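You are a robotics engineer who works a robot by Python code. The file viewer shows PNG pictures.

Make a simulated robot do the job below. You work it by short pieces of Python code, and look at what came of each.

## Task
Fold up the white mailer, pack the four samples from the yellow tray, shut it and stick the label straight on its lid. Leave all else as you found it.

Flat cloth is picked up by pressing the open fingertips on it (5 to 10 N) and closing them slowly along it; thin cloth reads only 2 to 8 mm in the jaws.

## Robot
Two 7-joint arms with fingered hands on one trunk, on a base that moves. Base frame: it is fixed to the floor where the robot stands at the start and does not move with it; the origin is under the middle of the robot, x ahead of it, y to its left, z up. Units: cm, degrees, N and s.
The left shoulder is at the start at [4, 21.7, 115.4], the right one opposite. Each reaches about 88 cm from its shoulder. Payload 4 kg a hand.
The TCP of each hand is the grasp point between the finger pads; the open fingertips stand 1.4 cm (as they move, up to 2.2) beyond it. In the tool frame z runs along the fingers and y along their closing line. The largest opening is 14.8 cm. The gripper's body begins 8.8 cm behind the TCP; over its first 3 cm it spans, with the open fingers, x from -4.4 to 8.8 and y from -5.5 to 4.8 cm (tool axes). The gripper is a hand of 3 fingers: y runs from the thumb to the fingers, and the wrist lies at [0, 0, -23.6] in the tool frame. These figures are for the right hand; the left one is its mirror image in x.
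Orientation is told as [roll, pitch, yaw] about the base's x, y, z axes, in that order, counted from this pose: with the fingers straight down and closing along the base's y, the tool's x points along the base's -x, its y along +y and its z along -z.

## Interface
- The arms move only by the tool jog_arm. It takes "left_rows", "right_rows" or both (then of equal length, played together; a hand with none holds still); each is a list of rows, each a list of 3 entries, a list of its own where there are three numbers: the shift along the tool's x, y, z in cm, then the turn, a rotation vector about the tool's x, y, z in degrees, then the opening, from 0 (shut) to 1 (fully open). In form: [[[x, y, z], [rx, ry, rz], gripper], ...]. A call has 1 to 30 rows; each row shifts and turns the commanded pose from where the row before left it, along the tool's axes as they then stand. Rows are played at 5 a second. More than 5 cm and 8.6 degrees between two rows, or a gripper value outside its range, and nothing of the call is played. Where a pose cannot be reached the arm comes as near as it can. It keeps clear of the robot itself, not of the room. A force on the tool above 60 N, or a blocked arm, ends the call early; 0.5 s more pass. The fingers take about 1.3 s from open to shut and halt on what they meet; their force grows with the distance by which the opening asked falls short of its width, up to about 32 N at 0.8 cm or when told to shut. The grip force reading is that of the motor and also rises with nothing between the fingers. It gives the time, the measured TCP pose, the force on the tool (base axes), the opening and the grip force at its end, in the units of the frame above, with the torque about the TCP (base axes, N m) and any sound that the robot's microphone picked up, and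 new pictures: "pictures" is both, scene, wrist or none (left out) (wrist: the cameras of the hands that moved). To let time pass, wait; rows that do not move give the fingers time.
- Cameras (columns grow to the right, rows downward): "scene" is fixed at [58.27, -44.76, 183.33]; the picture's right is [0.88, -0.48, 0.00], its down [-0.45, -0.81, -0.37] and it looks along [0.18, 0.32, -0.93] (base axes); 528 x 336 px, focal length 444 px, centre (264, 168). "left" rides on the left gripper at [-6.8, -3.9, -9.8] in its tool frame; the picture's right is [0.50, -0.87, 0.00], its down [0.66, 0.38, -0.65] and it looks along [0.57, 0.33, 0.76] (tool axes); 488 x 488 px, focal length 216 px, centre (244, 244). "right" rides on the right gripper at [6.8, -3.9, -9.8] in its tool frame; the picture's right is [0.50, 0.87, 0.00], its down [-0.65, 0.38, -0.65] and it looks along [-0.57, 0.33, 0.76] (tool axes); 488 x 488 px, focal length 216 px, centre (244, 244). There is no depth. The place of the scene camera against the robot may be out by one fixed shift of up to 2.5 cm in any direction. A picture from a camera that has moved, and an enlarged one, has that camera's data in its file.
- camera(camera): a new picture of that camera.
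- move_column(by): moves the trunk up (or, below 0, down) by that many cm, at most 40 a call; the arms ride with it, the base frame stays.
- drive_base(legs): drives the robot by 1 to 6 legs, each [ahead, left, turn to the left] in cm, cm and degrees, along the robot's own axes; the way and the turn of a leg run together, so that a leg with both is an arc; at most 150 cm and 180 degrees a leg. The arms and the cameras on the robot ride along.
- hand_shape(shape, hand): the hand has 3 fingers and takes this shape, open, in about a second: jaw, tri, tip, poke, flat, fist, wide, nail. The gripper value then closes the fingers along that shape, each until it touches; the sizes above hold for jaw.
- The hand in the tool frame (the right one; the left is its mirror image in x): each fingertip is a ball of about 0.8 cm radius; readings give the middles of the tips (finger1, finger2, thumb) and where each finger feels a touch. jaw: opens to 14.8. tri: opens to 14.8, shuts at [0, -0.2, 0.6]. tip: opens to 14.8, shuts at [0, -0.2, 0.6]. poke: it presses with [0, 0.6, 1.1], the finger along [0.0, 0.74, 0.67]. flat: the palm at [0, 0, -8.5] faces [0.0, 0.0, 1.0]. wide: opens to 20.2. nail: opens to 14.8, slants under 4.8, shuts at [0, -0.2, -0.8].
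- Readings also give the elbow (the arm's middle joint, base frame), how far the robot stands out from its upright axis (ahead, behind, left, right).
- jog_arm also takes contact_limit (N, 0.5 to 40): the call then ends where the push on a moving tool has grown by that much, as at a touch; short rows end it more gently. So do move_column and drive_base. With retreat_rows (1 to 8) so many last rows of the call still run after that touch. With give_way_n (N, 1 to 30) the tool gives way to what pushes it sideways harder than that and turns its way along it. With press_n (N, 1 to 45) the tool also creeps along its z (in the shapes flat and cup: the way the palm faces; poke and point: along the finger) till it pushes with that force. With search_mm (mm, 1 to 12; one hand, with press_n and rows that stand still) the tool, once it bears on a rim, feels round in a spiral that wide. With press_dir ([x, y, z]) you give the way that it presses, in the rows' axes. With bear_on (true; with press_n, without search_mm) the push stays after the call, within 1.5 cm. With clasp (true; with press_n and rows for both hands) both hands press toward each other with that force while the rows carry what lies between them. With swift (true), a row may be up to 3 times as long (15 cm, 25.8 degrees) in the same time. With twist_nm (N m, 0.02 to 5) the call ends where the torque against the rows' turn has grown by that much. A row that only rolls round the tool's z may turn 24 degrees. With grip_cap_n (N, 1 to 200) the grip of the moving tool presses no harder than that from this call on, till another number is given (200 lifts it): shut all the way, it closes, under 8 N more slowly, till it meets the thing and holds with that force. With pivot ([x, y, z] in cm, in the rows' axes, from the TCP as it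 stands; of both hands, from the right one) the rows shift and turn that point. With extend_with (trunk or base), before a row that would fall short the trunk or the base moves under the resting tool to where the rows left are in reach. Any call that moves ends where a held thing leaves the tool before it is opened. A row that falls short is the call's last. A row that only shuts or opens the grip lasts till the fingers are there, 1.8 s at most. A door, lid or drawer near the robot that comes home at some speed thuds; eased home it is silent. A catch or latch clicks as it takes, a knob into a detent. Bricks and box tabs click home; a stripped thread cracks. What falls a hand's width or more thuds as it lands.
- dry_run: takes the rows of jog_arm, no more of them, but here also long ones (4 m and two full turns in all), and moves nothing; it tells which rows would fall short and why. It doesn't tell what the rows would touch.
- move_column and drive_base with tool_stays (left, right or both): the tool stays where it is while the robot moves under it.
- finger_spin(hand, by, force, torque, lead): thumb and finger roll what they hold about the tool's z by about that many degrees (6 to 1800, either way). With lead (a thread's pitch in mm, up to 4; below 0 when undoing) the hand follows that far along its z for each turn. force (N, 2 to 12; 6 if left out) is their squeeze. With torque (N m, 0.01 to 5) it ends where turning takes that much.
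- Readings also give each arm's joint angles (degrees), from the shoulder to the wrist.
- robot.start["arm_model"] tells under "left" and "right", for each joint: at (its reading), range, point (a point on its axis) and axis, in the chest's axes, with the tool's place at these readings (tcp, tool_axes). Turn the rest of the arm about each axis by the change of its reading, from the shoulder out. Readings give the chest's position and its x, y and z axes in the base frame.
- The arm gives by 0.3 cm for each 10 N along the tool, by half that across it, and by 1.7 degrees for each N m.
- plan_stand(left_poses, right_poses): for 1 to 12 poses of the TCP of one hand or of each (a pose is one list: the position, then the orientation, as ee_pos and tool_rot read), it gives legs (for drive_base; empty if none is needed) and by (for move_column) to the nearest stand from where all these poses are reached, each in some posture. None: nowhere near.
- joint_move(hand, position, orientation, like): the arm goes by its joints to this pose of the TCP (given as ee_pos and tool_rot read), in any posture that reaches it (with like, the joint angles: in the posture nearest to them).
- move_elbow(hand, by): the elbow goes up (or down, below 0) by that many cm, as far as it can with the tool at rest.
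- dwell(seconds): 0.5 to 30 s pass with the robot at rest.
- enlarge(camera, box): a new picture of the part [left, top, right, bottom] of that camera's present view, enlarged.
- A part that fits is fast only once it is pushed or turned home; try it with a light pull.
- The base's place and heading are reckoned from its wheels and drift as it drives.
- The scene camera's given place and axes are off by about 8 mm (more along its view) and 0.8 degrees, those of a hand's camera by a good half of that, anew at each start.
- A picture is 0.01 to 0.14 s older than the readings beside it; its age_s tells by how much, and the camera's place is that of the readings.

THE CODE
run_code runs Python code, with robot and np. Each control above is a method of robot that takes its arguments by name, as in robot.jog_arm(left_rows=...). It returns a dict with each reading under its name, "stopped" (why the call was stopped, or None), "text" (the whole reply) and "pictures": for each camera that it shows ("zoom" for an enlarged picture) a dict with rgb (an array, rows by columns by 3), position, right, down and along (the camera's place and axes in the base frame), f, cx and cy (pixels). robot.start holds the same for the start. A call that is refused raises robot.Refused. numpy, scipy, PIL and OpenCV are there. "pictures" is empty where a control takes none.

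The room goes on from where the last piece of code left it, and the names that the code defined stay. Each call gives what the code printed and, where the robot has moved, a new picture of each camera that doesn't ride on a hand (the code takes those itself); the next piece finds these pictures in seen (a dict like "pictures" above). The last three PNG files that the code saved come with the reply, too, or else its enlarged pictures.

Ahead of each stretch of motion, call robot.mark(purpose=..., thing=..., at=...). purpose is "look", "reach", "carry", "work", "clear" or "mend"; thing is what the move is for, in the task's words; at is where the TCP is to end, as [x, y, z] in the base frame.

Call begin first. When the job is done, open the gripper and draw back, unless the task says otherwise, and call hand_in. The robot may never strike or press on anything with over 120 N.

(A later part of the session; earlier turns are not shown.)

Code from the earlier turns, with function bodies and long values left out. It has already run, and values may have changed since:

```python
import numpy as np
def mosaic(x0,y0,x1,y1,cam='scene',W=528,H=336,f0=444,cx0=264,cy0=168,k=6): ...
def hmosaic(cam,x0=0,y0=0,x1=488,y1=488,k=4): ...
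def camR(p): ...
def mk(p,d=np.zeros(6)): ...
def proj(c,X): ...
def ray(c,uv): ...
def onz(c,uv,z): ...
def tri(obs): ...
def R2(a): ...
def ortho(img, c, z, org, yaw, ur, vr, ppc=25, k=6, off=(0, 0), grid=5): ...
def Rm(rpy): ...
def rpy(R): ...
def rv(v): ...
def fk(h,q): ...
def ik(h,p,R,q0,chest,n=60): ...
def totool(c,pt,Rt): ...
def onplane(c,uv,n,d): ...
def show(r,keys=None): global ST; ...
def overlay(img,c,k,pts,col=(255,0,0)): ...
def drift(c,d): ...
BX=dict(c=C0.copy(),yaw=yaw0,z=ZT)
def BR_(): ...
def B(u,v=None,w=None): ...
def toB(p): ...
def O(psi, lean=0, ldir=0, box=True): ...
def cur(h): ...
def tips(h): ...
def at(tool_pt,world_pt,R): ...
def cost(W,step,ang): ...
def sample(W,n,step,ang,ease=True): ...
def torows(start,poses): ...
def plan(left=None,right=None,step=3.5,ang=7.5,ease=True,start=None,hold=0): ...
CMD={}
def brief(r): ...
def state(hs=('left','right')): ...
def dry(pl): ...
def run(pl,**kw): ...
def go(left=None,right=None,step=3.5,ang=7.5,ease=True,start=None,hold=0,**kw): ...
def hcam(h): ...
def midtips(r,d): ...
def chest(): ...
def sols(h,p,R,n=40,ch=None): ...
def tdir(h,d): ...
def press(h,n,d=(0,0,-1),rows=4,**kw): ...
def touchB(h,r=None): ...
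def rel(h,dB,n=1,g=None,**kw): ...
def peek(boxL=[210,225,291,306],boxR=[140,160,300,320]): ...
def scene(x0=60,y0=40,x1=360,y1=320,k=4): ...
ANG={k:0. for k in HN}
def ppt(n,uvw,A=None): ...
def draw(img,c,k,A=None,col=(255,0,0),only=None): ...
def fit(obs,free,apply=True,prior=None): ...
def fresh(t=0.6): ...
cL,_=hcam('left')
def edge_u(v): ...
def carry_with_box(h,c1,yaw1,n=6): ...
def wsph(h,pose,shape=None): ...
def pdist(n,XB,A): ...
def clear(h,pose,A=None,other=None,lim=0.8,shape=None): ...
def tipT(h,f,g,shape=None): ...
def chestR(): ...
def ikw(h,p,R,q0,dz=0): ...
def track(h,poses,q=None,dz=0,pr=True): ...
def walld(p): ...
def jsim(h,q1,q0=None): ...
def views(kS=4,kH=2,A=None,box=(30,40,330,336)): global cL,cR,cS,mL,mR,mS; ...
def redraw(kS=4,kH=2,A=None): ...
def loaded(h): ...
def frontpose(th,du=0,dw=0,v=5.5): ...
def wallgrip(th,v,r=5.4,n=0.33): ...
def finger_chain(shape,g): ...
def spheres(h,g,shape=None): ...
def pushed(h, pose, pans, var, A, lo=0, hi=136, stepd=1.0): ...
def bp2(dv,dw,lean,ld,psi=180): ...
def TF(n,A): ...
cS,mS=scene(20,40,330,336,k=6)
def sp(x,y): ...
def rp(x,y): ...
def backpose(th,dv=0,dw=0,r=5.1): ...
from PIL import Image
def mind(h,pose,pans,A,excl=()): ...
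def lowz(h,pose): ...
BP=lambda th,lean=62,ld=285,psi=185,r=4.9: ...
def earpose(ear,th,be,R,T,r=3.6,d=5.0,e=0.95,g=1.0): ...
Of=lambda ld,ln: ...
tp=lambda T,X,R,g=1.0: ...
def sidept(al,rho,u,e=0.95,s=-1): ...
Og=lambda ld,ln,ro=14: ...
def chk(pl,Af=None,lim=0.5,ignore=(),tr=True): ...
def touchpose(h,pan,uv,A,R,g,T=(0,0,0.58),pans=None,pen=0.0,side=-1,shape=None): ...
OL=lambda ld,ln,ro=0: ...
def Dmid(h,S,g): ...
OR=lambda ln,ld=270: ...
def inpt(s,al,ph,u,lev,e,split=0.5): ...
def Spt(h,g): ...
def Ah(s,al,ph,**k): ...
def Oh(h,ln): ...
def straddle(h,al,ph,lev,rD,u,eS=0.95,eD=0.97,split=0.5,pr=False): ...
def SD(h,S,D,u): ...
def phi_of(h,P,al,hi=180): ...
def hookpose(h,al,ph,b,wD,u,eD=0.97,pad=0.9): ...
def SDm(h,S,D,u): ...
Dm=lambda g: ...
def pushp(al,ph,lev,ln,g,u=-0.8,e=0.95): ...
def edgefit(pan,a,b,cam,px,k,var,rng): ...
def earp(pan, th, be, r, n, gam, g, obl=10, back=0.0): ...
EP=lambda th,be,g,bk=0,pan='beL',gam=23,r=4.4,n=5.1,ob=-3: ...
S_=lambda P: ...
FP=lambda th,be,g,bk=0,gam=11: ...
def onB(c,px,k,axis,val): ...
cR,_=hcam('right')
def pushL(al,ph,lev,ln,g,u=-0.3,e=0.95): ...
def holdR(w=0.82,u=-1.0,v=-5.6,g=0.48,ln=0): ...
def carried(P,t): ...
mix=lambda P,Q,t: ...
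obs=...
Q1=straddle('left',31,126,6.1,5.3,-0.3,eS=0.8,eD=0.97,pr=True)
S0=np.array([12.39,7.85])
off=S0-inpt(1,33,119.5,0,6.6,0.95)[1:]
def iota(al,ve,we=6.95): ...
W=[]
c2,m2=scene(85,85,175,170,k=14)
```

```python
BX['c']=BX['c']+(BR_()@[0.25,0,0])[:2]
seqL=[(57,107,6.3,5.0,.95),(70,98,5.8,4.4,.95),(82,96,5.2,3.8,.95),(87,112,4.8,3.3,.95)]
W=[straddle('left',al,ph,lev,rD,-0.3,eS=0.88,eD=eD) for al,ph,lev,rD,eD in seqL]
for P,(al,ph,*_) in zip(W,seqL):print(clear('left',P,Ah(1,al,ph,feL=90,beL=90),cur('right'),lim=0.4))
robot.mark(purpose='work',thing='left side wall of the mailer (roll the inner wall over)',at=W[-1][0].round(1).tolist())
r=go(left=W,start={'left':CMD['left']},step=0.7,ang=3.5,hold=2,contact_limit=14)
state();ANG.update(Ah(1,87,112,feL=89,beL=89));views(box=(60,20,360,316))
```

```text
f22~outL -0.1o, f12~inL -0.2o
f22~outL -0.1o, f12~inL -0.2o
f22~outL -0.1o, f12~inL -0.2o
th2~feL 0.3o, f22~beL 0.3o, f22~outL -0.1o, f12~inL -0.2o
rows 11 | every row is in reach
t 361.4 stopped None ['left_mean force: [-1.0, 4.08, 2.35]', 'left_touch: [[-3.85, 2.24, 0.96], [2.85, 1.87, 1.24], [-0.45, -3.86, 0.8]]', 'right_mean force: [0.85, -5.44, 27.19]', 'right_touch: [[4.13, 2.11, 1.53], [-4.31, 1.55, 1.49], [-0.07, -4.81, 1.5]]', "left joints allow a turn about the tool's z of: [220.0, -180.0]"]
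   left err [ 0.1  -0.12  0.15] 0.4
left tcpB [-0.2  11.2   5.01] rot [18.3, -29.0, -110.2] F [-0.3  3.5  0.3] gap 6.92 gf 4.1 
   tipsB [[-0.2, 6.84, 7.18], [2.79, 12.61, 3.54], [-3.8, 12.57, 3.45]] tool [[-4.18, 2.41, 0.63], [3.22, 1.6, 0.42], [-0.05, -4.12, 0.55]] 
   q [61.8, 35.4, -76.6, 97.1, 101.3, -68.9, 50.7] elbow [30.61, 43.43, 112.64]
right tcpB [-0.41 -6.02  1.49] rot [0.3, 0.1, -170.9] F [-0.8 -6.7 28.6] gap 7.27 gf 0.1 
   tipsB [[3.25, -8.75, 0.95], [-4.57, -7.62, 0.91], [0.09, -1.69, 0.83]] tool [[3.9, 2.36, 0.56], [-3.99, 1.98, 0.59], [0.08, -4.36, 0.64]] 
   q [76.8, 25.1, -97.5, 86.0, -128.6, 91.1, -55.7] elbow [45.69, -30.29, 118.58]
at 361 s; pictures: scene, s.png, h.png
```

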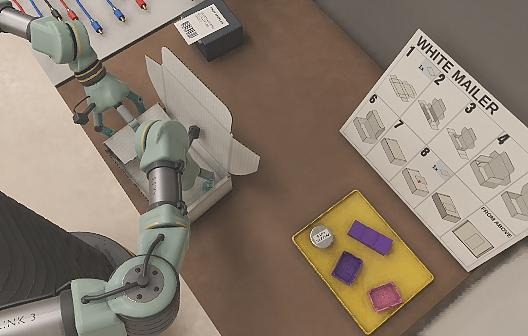

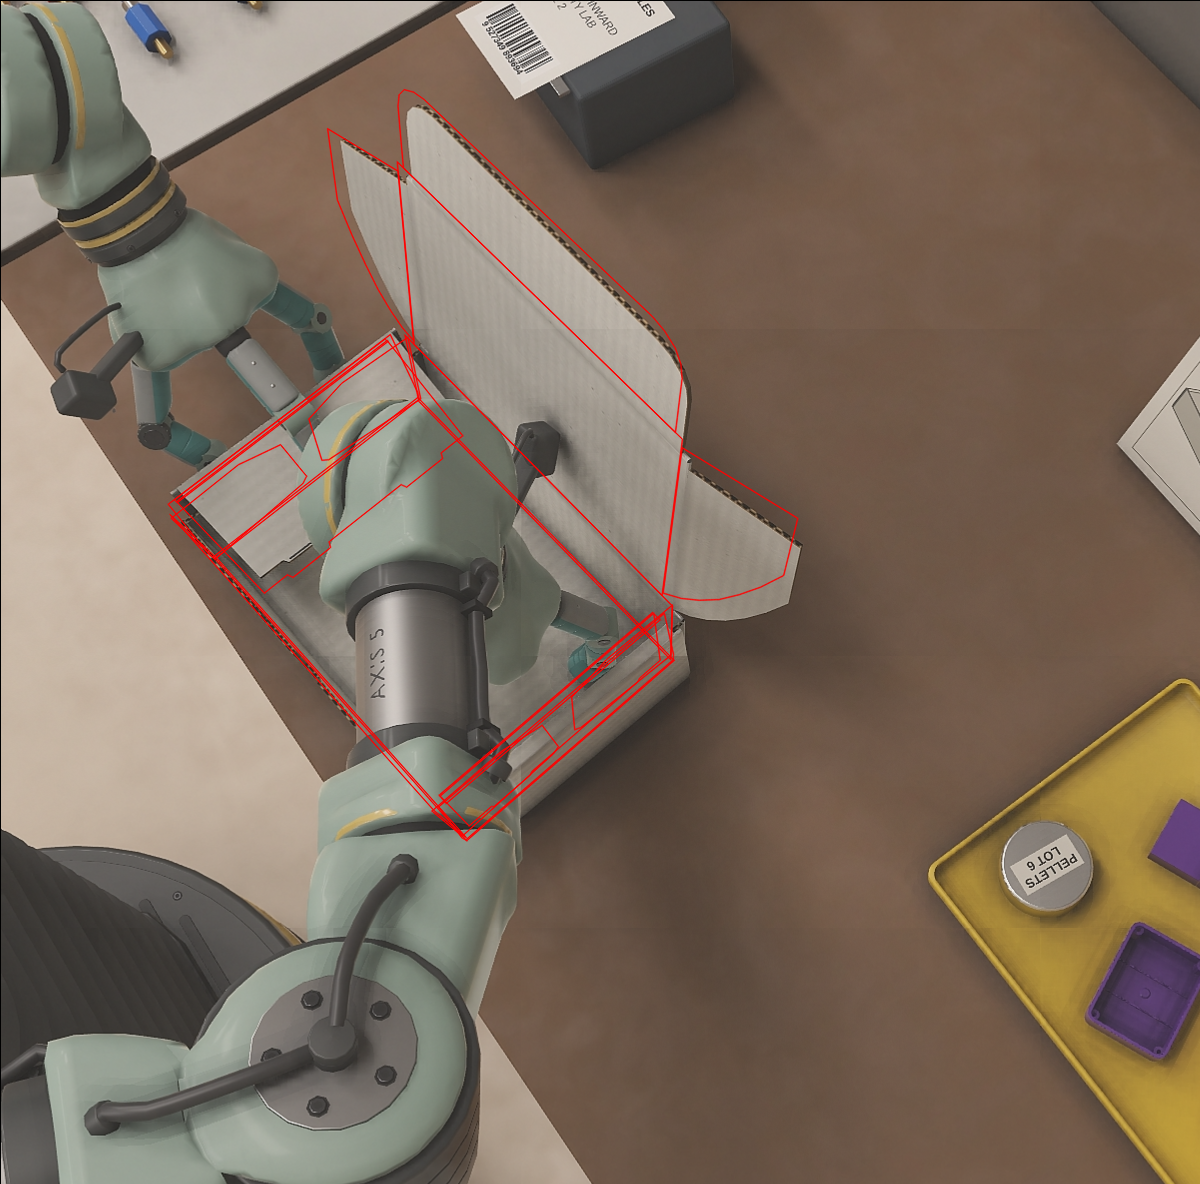

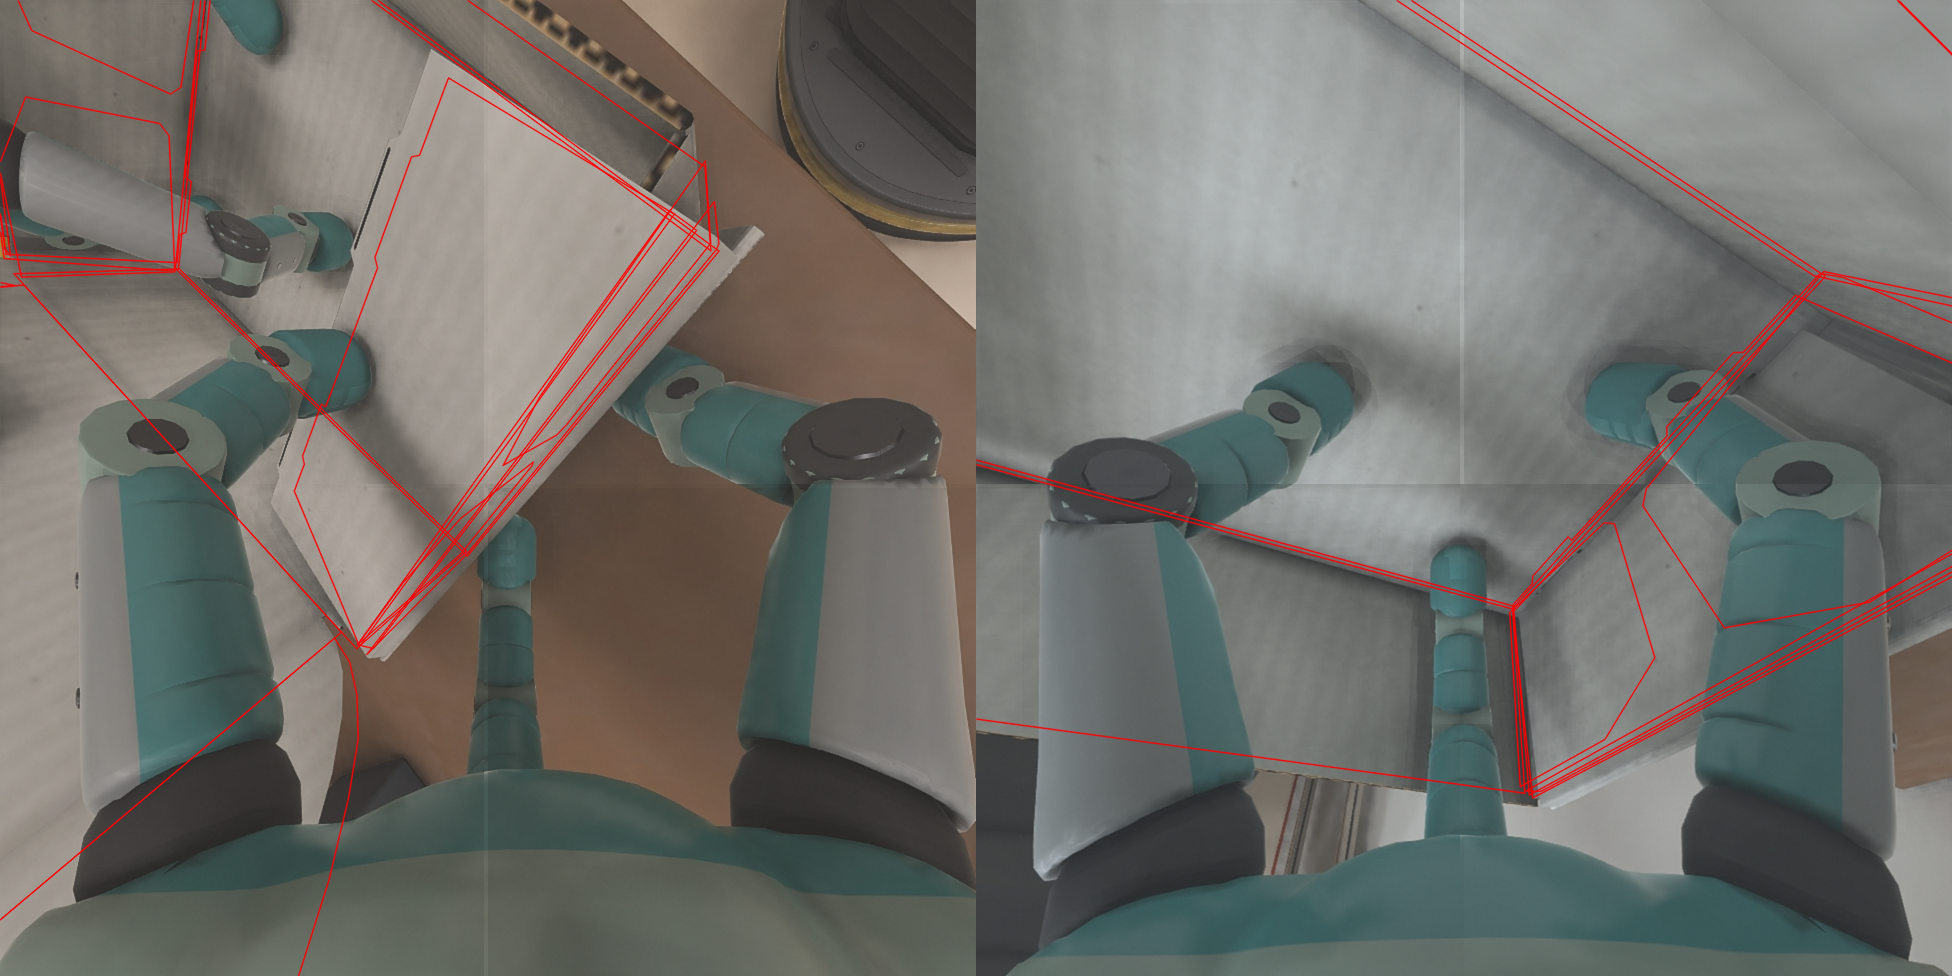

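```python
obs=[('back',(14.64,-11.5),cS,(684,622),4),('lid',(29.57,-10.67),cS,(692,459),4),('wingL',(26.73,16.8),cS,(341,141),4),('back',(14.64,11.5),cS,(414,353),4),
('outL',(7.75,18.87),cS,(398,328),4),('outL',(-7.75,18.87),cS,(171,493),4),('inL',(-7.03,26.33),cS,(260,577),4),('wingR',(26.73,-16.8),cS,(801,545),4),('front',(-14.64,11.5),cS,(180,524),4),
('outL',(-7.75,18.87),cL,(760,231),2),('outL',(7.75,18.87),cL,(383,659),2),('inL',(-7.03,26.33),cL,(432,49),2),('inL',(7.03,26.33),cL,(271,503),2),('front',(-14.64,11.5),cL,(692,117),2),('base',(7.65,-11.7),cS,(690,673),4),('base',(7.55,-11.35),cR,(1818-976,308),2)]
fit(obs,['x','y','yaw','outL','topL','inL','front','back','lid'],prior={'topL':(58,5)})
state();redraw()
```

```text
{'x': np.float64(56.85), 'y': np.float64(-0.84), 'yaw': np.float64(13.47), 'outL': np.float64(75.5), 'topL': np.float64(60.5), 'inL': np.float64(51.13), 'front': np.float64(82.93), 'back': np.float64(84.47), 'lid': np.float64(-5.41)} res cm [0.34 0.15 0.02 0.35 0.57 0.43 0.39 0.22 0.37 0.38 0.25 0.36 0.09 0.26
 0.51 0.36]
left tcpB [-0.32 12.09  5.01] rot [18.3, -29.0, -110.2] F [-0.4  3.5  0.3] gap 6.92 gf 4.1 
   tipsB [[-0.23, 7.74, 7.18], [2.65, 13.57, 3.54], [-3.94, 13.4, 3.45]] tool [[-4.18, 2.41, 0.63], [3.22, 1.6, 0.42], [-0.05, -4.12, 0.55]] 
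   q [61.8, 35.4, -76.6, 97.1, 101.3, -68.9, 50.7] elbow [30.61, 43.43, 112.64]
right tcpB [-0.19 -5.13  1.49] rot [0.3, 0.1, -170.9] F [-0.7 -6.7 28.6] gap 7.27 gf 0.1 
   tipsB [[3.52, -7.78, 0.95], [-4.32, -6.8, 0.91], [0.22, -0.79, 0.83]] tool [[3.9, 2.36, 0.56], [-3.99, 1.98, 0.59], [0.08, -4.36, 0.64]] 
   q [76.8, 25.1, -97.5, 86.0, -128.6, 91.1, -55.7] elbow [45.69, -30.29, 118.58]
at 361 s; pictures: s.png, h.png
```

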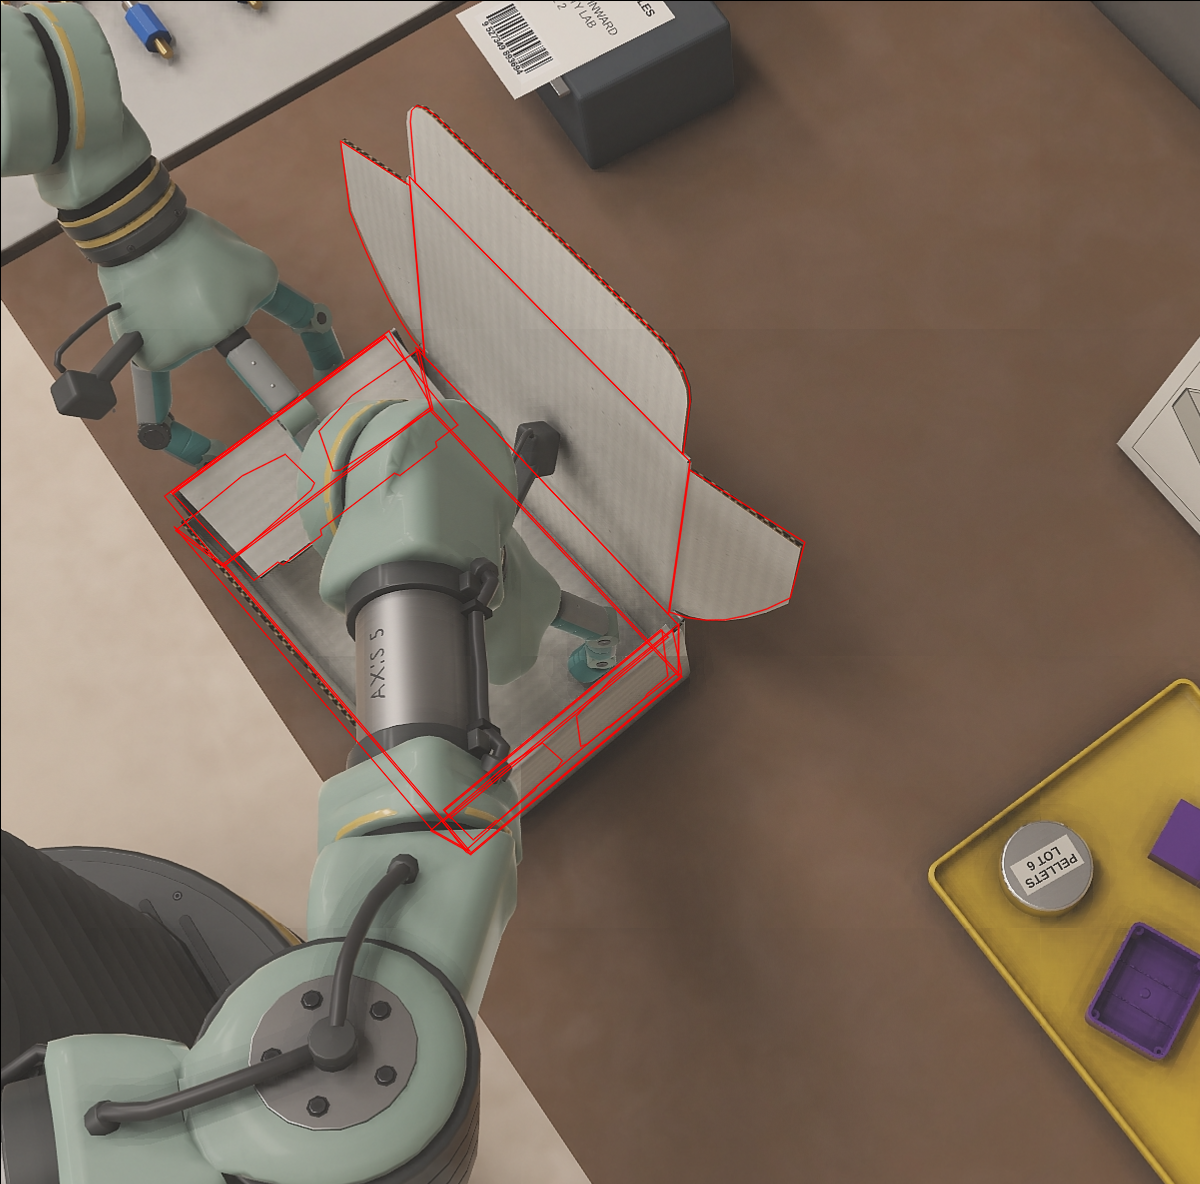

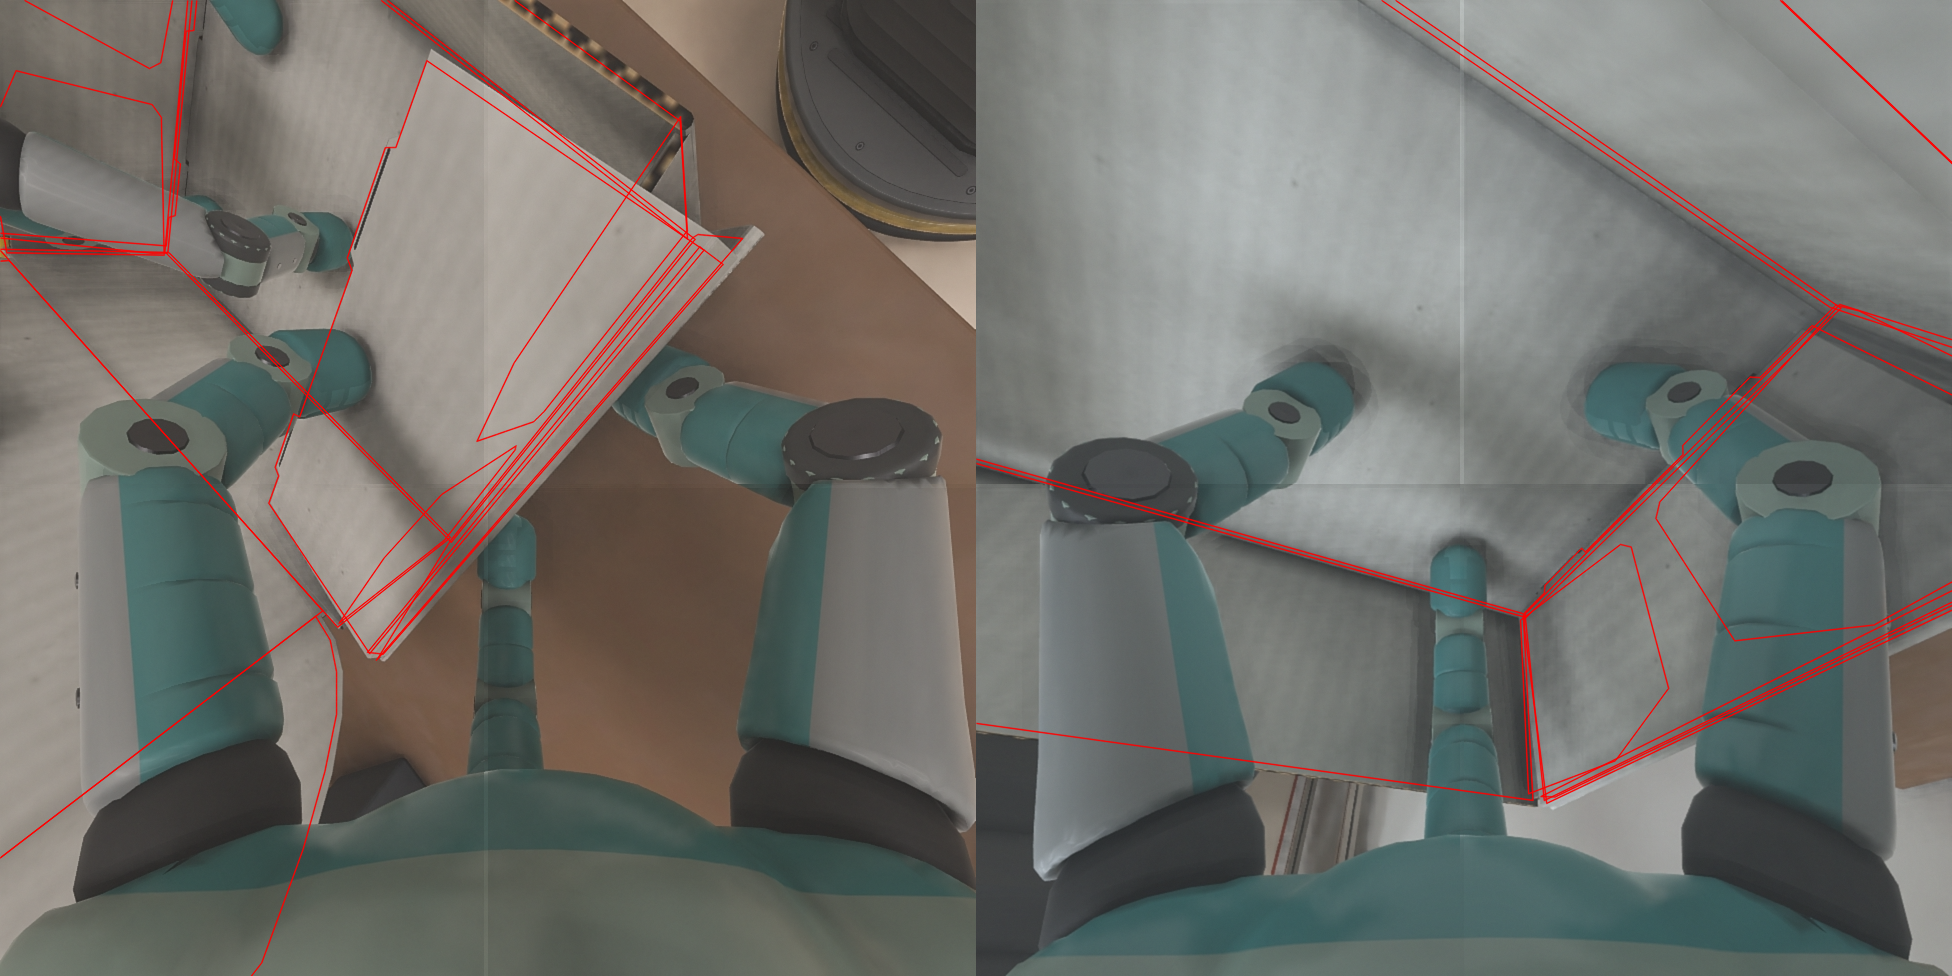

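```python
seqL=[(82,116,5.6,3.2),(86,130,5.6,2.8),(89,145,5.7,2.1)]
W=[straddle('left',al,ph,lev,rD,-0.2,eS=0.85,eD=0.95,pr=True) for al,ph,lev,rD in seqL]+[SDm('left',(8.55,1.9),(12.62,1.25),-0.2)]
for P,(al,ph,*_) in zip(W,seqL+[(90,160)]):print(clear('left',P,Ah(1,al,ph,feL=90,beL=90),cur('right'),lim=0.4))
robot.mark(purpose='work',thing='left inner wall of the mailer (roll it down)',at=W[-1][0].round(1).tolist())
r=go(left=W,start={'left':CMD['left']},step=0.6,ang=3.2,hold=2,contact_limit=16)
state();ANG.update(Ah(1,89,160,feL=90,beL=90));views(box=(60,20,360,316))
```

```text
S [-0.2  7.2  6.6] D [-0.2 13.1  2.9] lean 32 g 0.51 S [-0.2  7.1  5.1] D [-0.2 12.8  2.6] lean 23 g 0.45 S [-0.2  7.6  3.6] D [-0.2 12.7  2. ] lean 18 g 0.38 f22~outL -0.1o, f12~inL -0.2o
th2~feL 0.3o, f22~beL 0.3o, f22~outL -0.1o, f12~inL -0.2o
th2~feL 0.2o, f22~beL 0.2o, f22~outL -0.1o, f12~inL -0.2o
th2~feL 0.1o, f22~beL 0.1o, f22~outL -0.1o, f12~inL -0.4o
rows 13 | every row is in reach
t 363.6 stopped stopped in row 8 (left hand): the force on the tool changed by as much as was asked; the commanded pose now lies on the row's line, as far along as the tool got ['left_touch: [[-4.25, 2.39, 1.1], [3.05, 1.97, 1.28], [-0.55, -3.88, 0.81]]', 'right_touch: [-, [-4.2, 1.73, 1.56], -]', "left joints allow a turn about the tool's z of: [230.0, -110.0]", "stopped in row 8 (left hand): the force on the tool changed by as much as was asked; the commanded pose now lies on the row's line, as far along as the tool got"]
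   left err [ 0.3  -0.54  2.61] 14.0
left tcpB [ 0.1  10.83  4.64] rot [12.1, -19.8, -108.6] F [-0.3  1.9  3.4] gap 7.06 gf 5.2 
   tipsB [[0.07, 6.02, 6.16], [3.24, 12.66, 3.29], [-3.49, 12.47, 3.34]] tool [[-4.37, 2.48, 0.49], [3.48, 1.61, 0.54], [-0.05, -4.12, 0.55]] 
   q [68.4, 29.2, -82.9, 95.0, 100.7, -78.0, 61.3] elbow [34.47, 40.25, 114.81]
right tcpB [-0.01 -4.88  1.5 ] rot [0.7, 0.5, -171.2] F [-2.   0.1  5. ] gap 6.87 gf 0.0 
   tipsB [[3.71, -6.84, 0.96], [-4.08, -6.62, 0.84], [0.39, -0.56, 0.82]] tool [[3.86, 1.64, 0.6], [-3.92, 2.05, 0.66], [0.04, -4.35, 0.63]] 
   q [77.2, 25.1, -97.8, 86.8, -129.1, 91.3, -54.5] elbow [45.97, -30.45, 118.98]
at 364 s; pictures: scene, s.png, h.png
```

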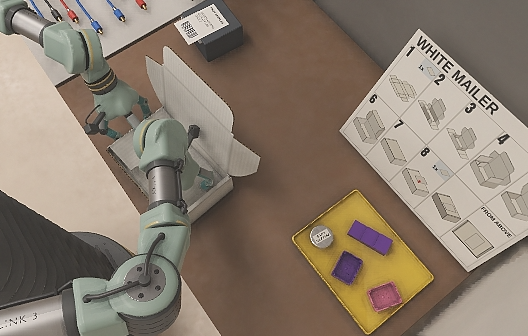

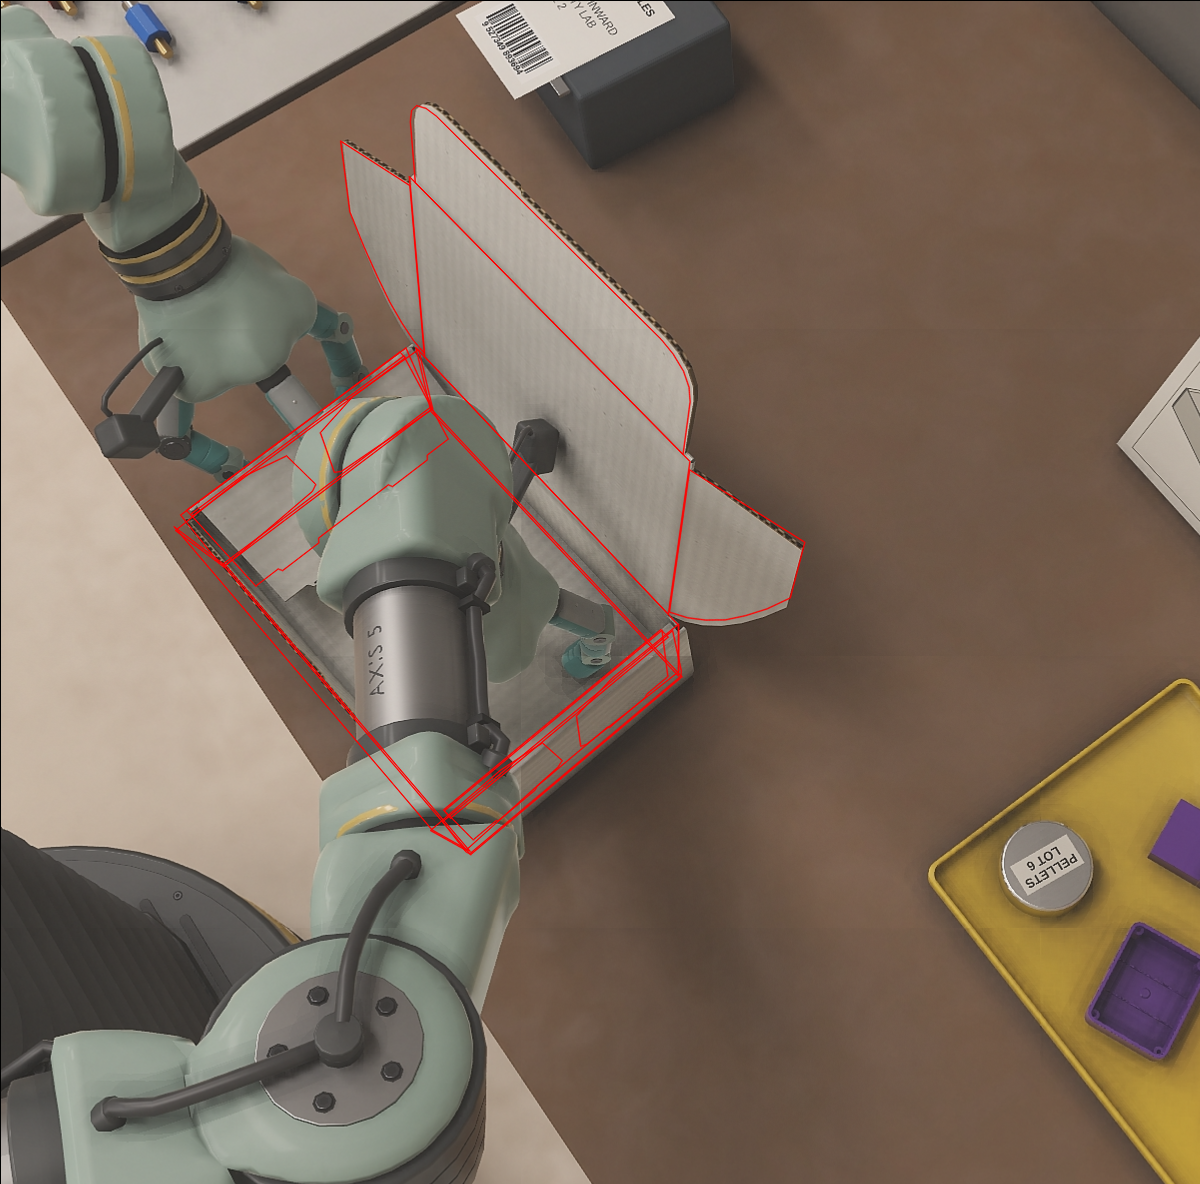

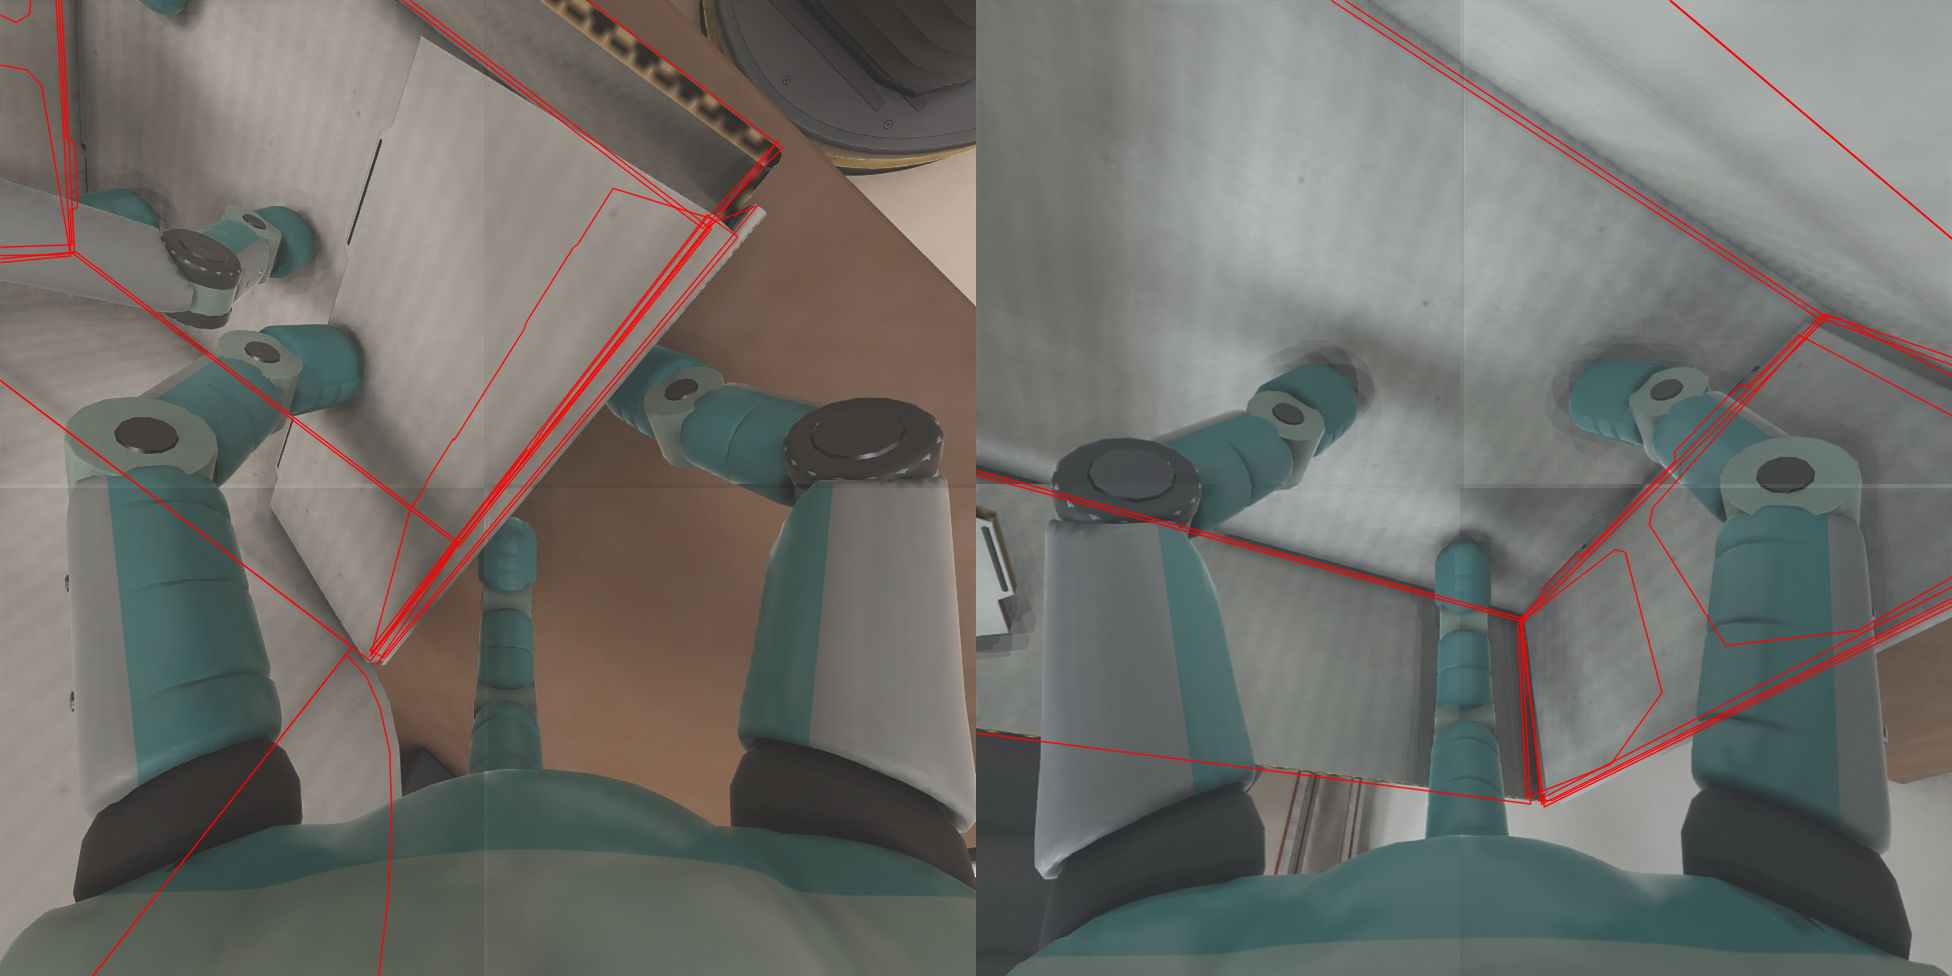

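```python
BX['c']=BX['c']+(BR_()@[0.2,-0.15,0])[:2];ANG.update(front=87,back=86)
seqL=[(88,128,5.7,2.9),(89,145,5.7,2.1)]
W=[straddle('left',al,ph,lev,rD,-0.2,eS=0.85,eD=0.95,pr=True) for al,ph,lev,rD in seqL]+[SDm('left',(8.55,1.9),(12.62,1.25),-0.2)]
r=go(left=W,step=0.5,ang=3,hold=2,contact_limit=24)
state();ANG.update(Ah(1,89,160,feL=90,beL=90));views(box=(60,20,360,316))
```

```text
S [-0.2  6.8  5. ] D [-0.2 12.8  2.8] lean 21 g 0.46 S [-0.2  7.6  3.6] D [-0.2 12.7  2. ] lean 18 g 0.38 rows 10 | every row is in reach
t 365.6 stopped stopped in row 7 (left hand): the force on the tool changed by as much as was asked; the commanded pose now lies on the row's line, as far along as the tool got ['left_touch: [[-4.56, 2.49, 1.15], [2.87, 1.8, 1.19], [-0.51, -3.73, 0.76]]', 'right_touch: [-, [-4.16, 1.85, 1.5], -]', "left joints allow a turn about the tool's z of: [240.0, -110.0]", "stopped in row 7 (left hand): the force on the tool changed by as much as was asked; the commanded pose now lies on the row's line, as far along as the tool got"]
   left err [ 0.27 -0.51  2.44] 11.0
left tcpB [ 0.07 10.86  4.47] rot [10.9, -17.0, -108.1] F [-0.2  1.5  4. ] gap 6.99 gf 4.8 
   tipsB [[-0.01, 5.57, 5.9], [3.05, 12.74, 3.22], [-3.32, 12.47, 3.28]] tool [[-4.77, 2.66, 0.48], [3.39, 1.48, 0.57], [-0.04, -3.9, 0.53]] 
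   q [70.0, 27.7, -84.7, 94.1, 100.8, -80.3, 63.7] elbow [35.26, 39.99, 115.59]
right tcpB [-0.19 -4.76  1.46] rot [0.5, 1.0, -171.0] F [-1.7  0.6  2.5] gap 7.11 gf 0.0 
   tipsB [[3.48, -7.2, 1.0], [-4.24, -6.73, 0.81], [0.2, -0.43, 0.8]] tool [[3.84, 2.14, 0.55], [-3.9, 2.28, 0.61], [0.04, -4.35, 0.63]] 
   q [77.1, 25.3, -97.8, 87.3, -129.7, 90.9, -54.1] elbow [45.91, -30.28, 118.66]
at 366 s; pictures: scene, s.png, h.png
```

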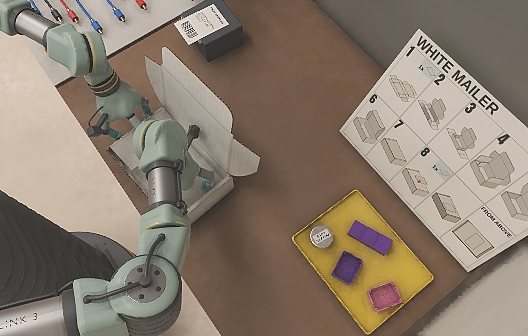

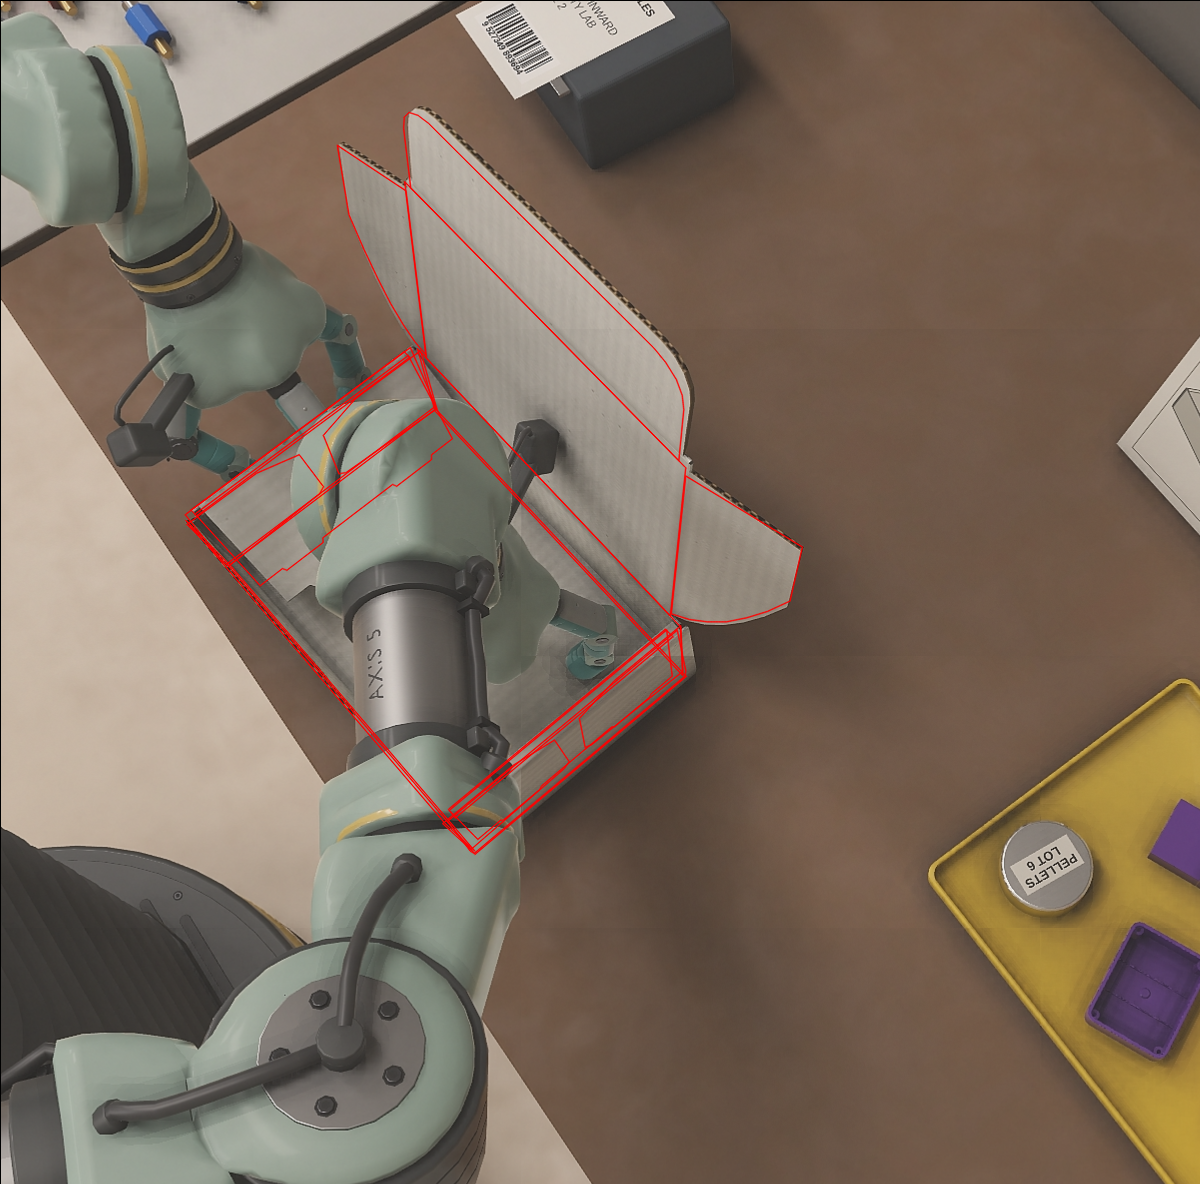

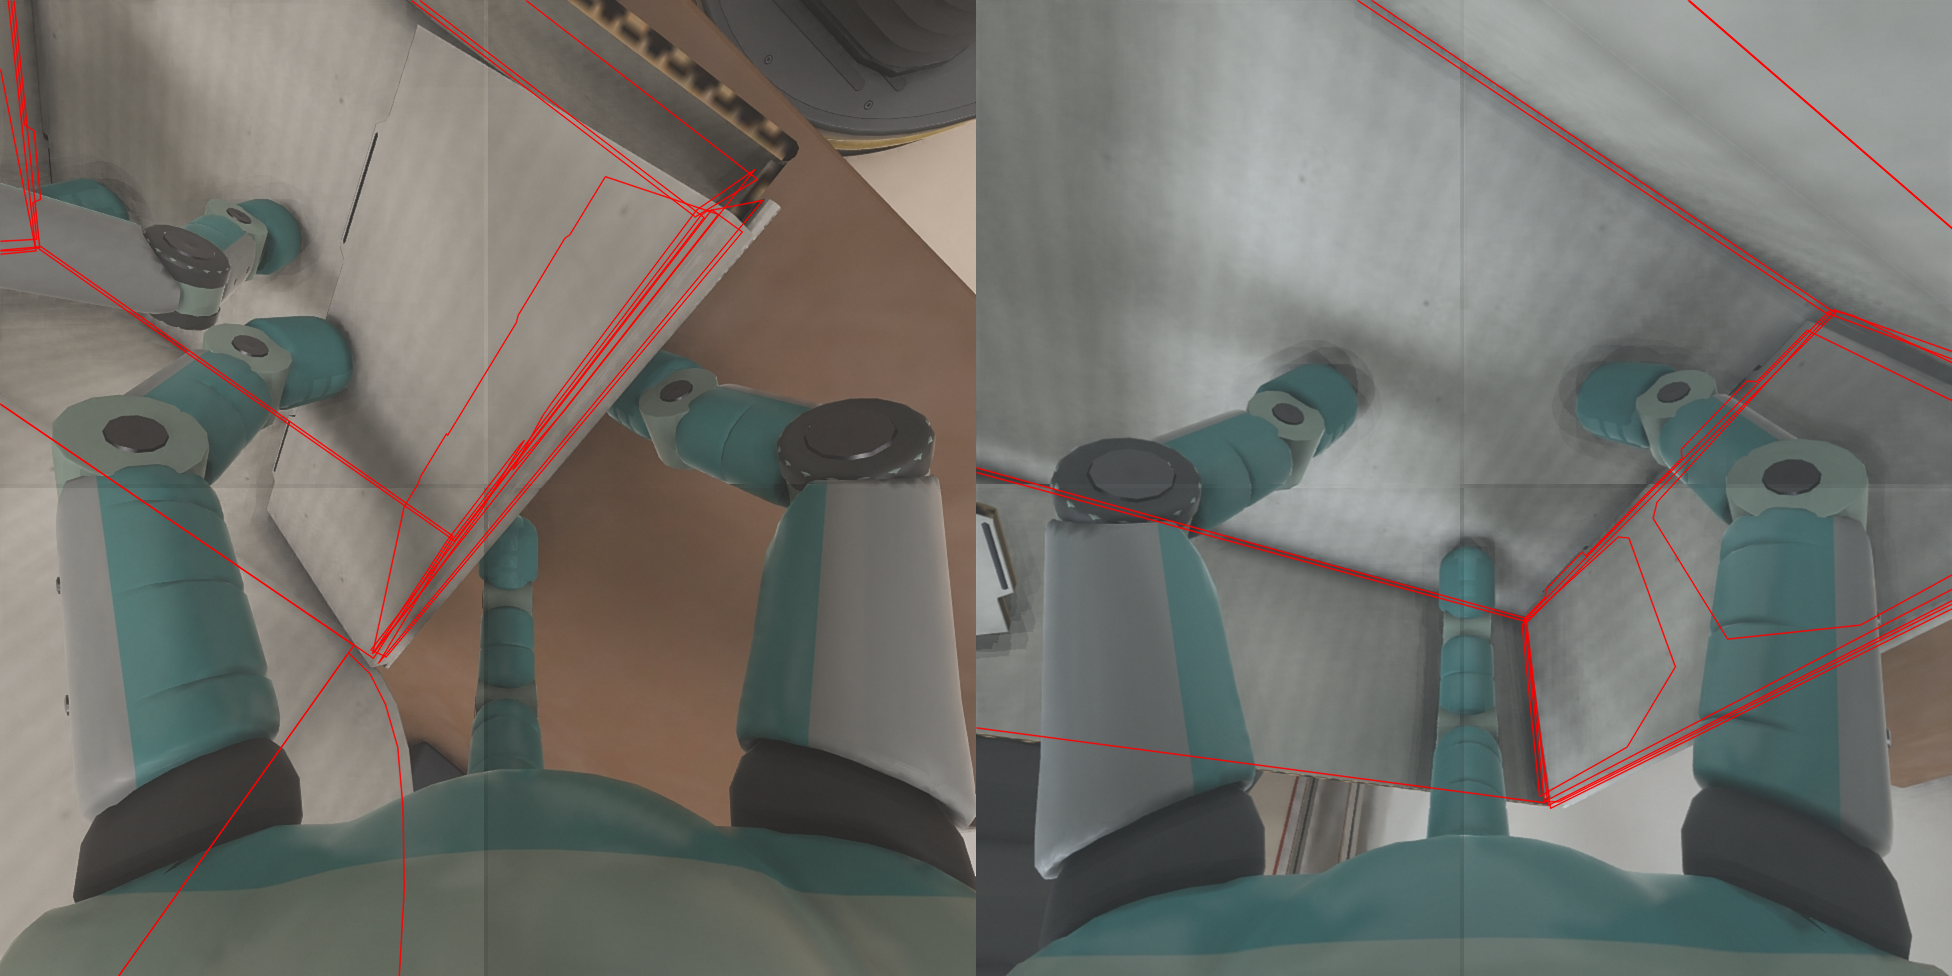

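```python
c2,m2=scene(150,95,185,130,k=24);c4,m4=scene(100,135,145,180,k=18)
Image.fromarray(np.hstack([m2[:810],m4[:810]])).save('a.png')
m=hmosaic('left',100,230,240,370,k=7);m5=hmosaic('left',300,20,440,160,k=7);Image.fromarray(np.hstack([m,m5])).save('b.png')
m=hmosaic('right',0,180,140,400,k=5);Image.fromarray(m).save('c.png')
```

```text
at 366 s; pictures: a.png, b.png, c.png
```

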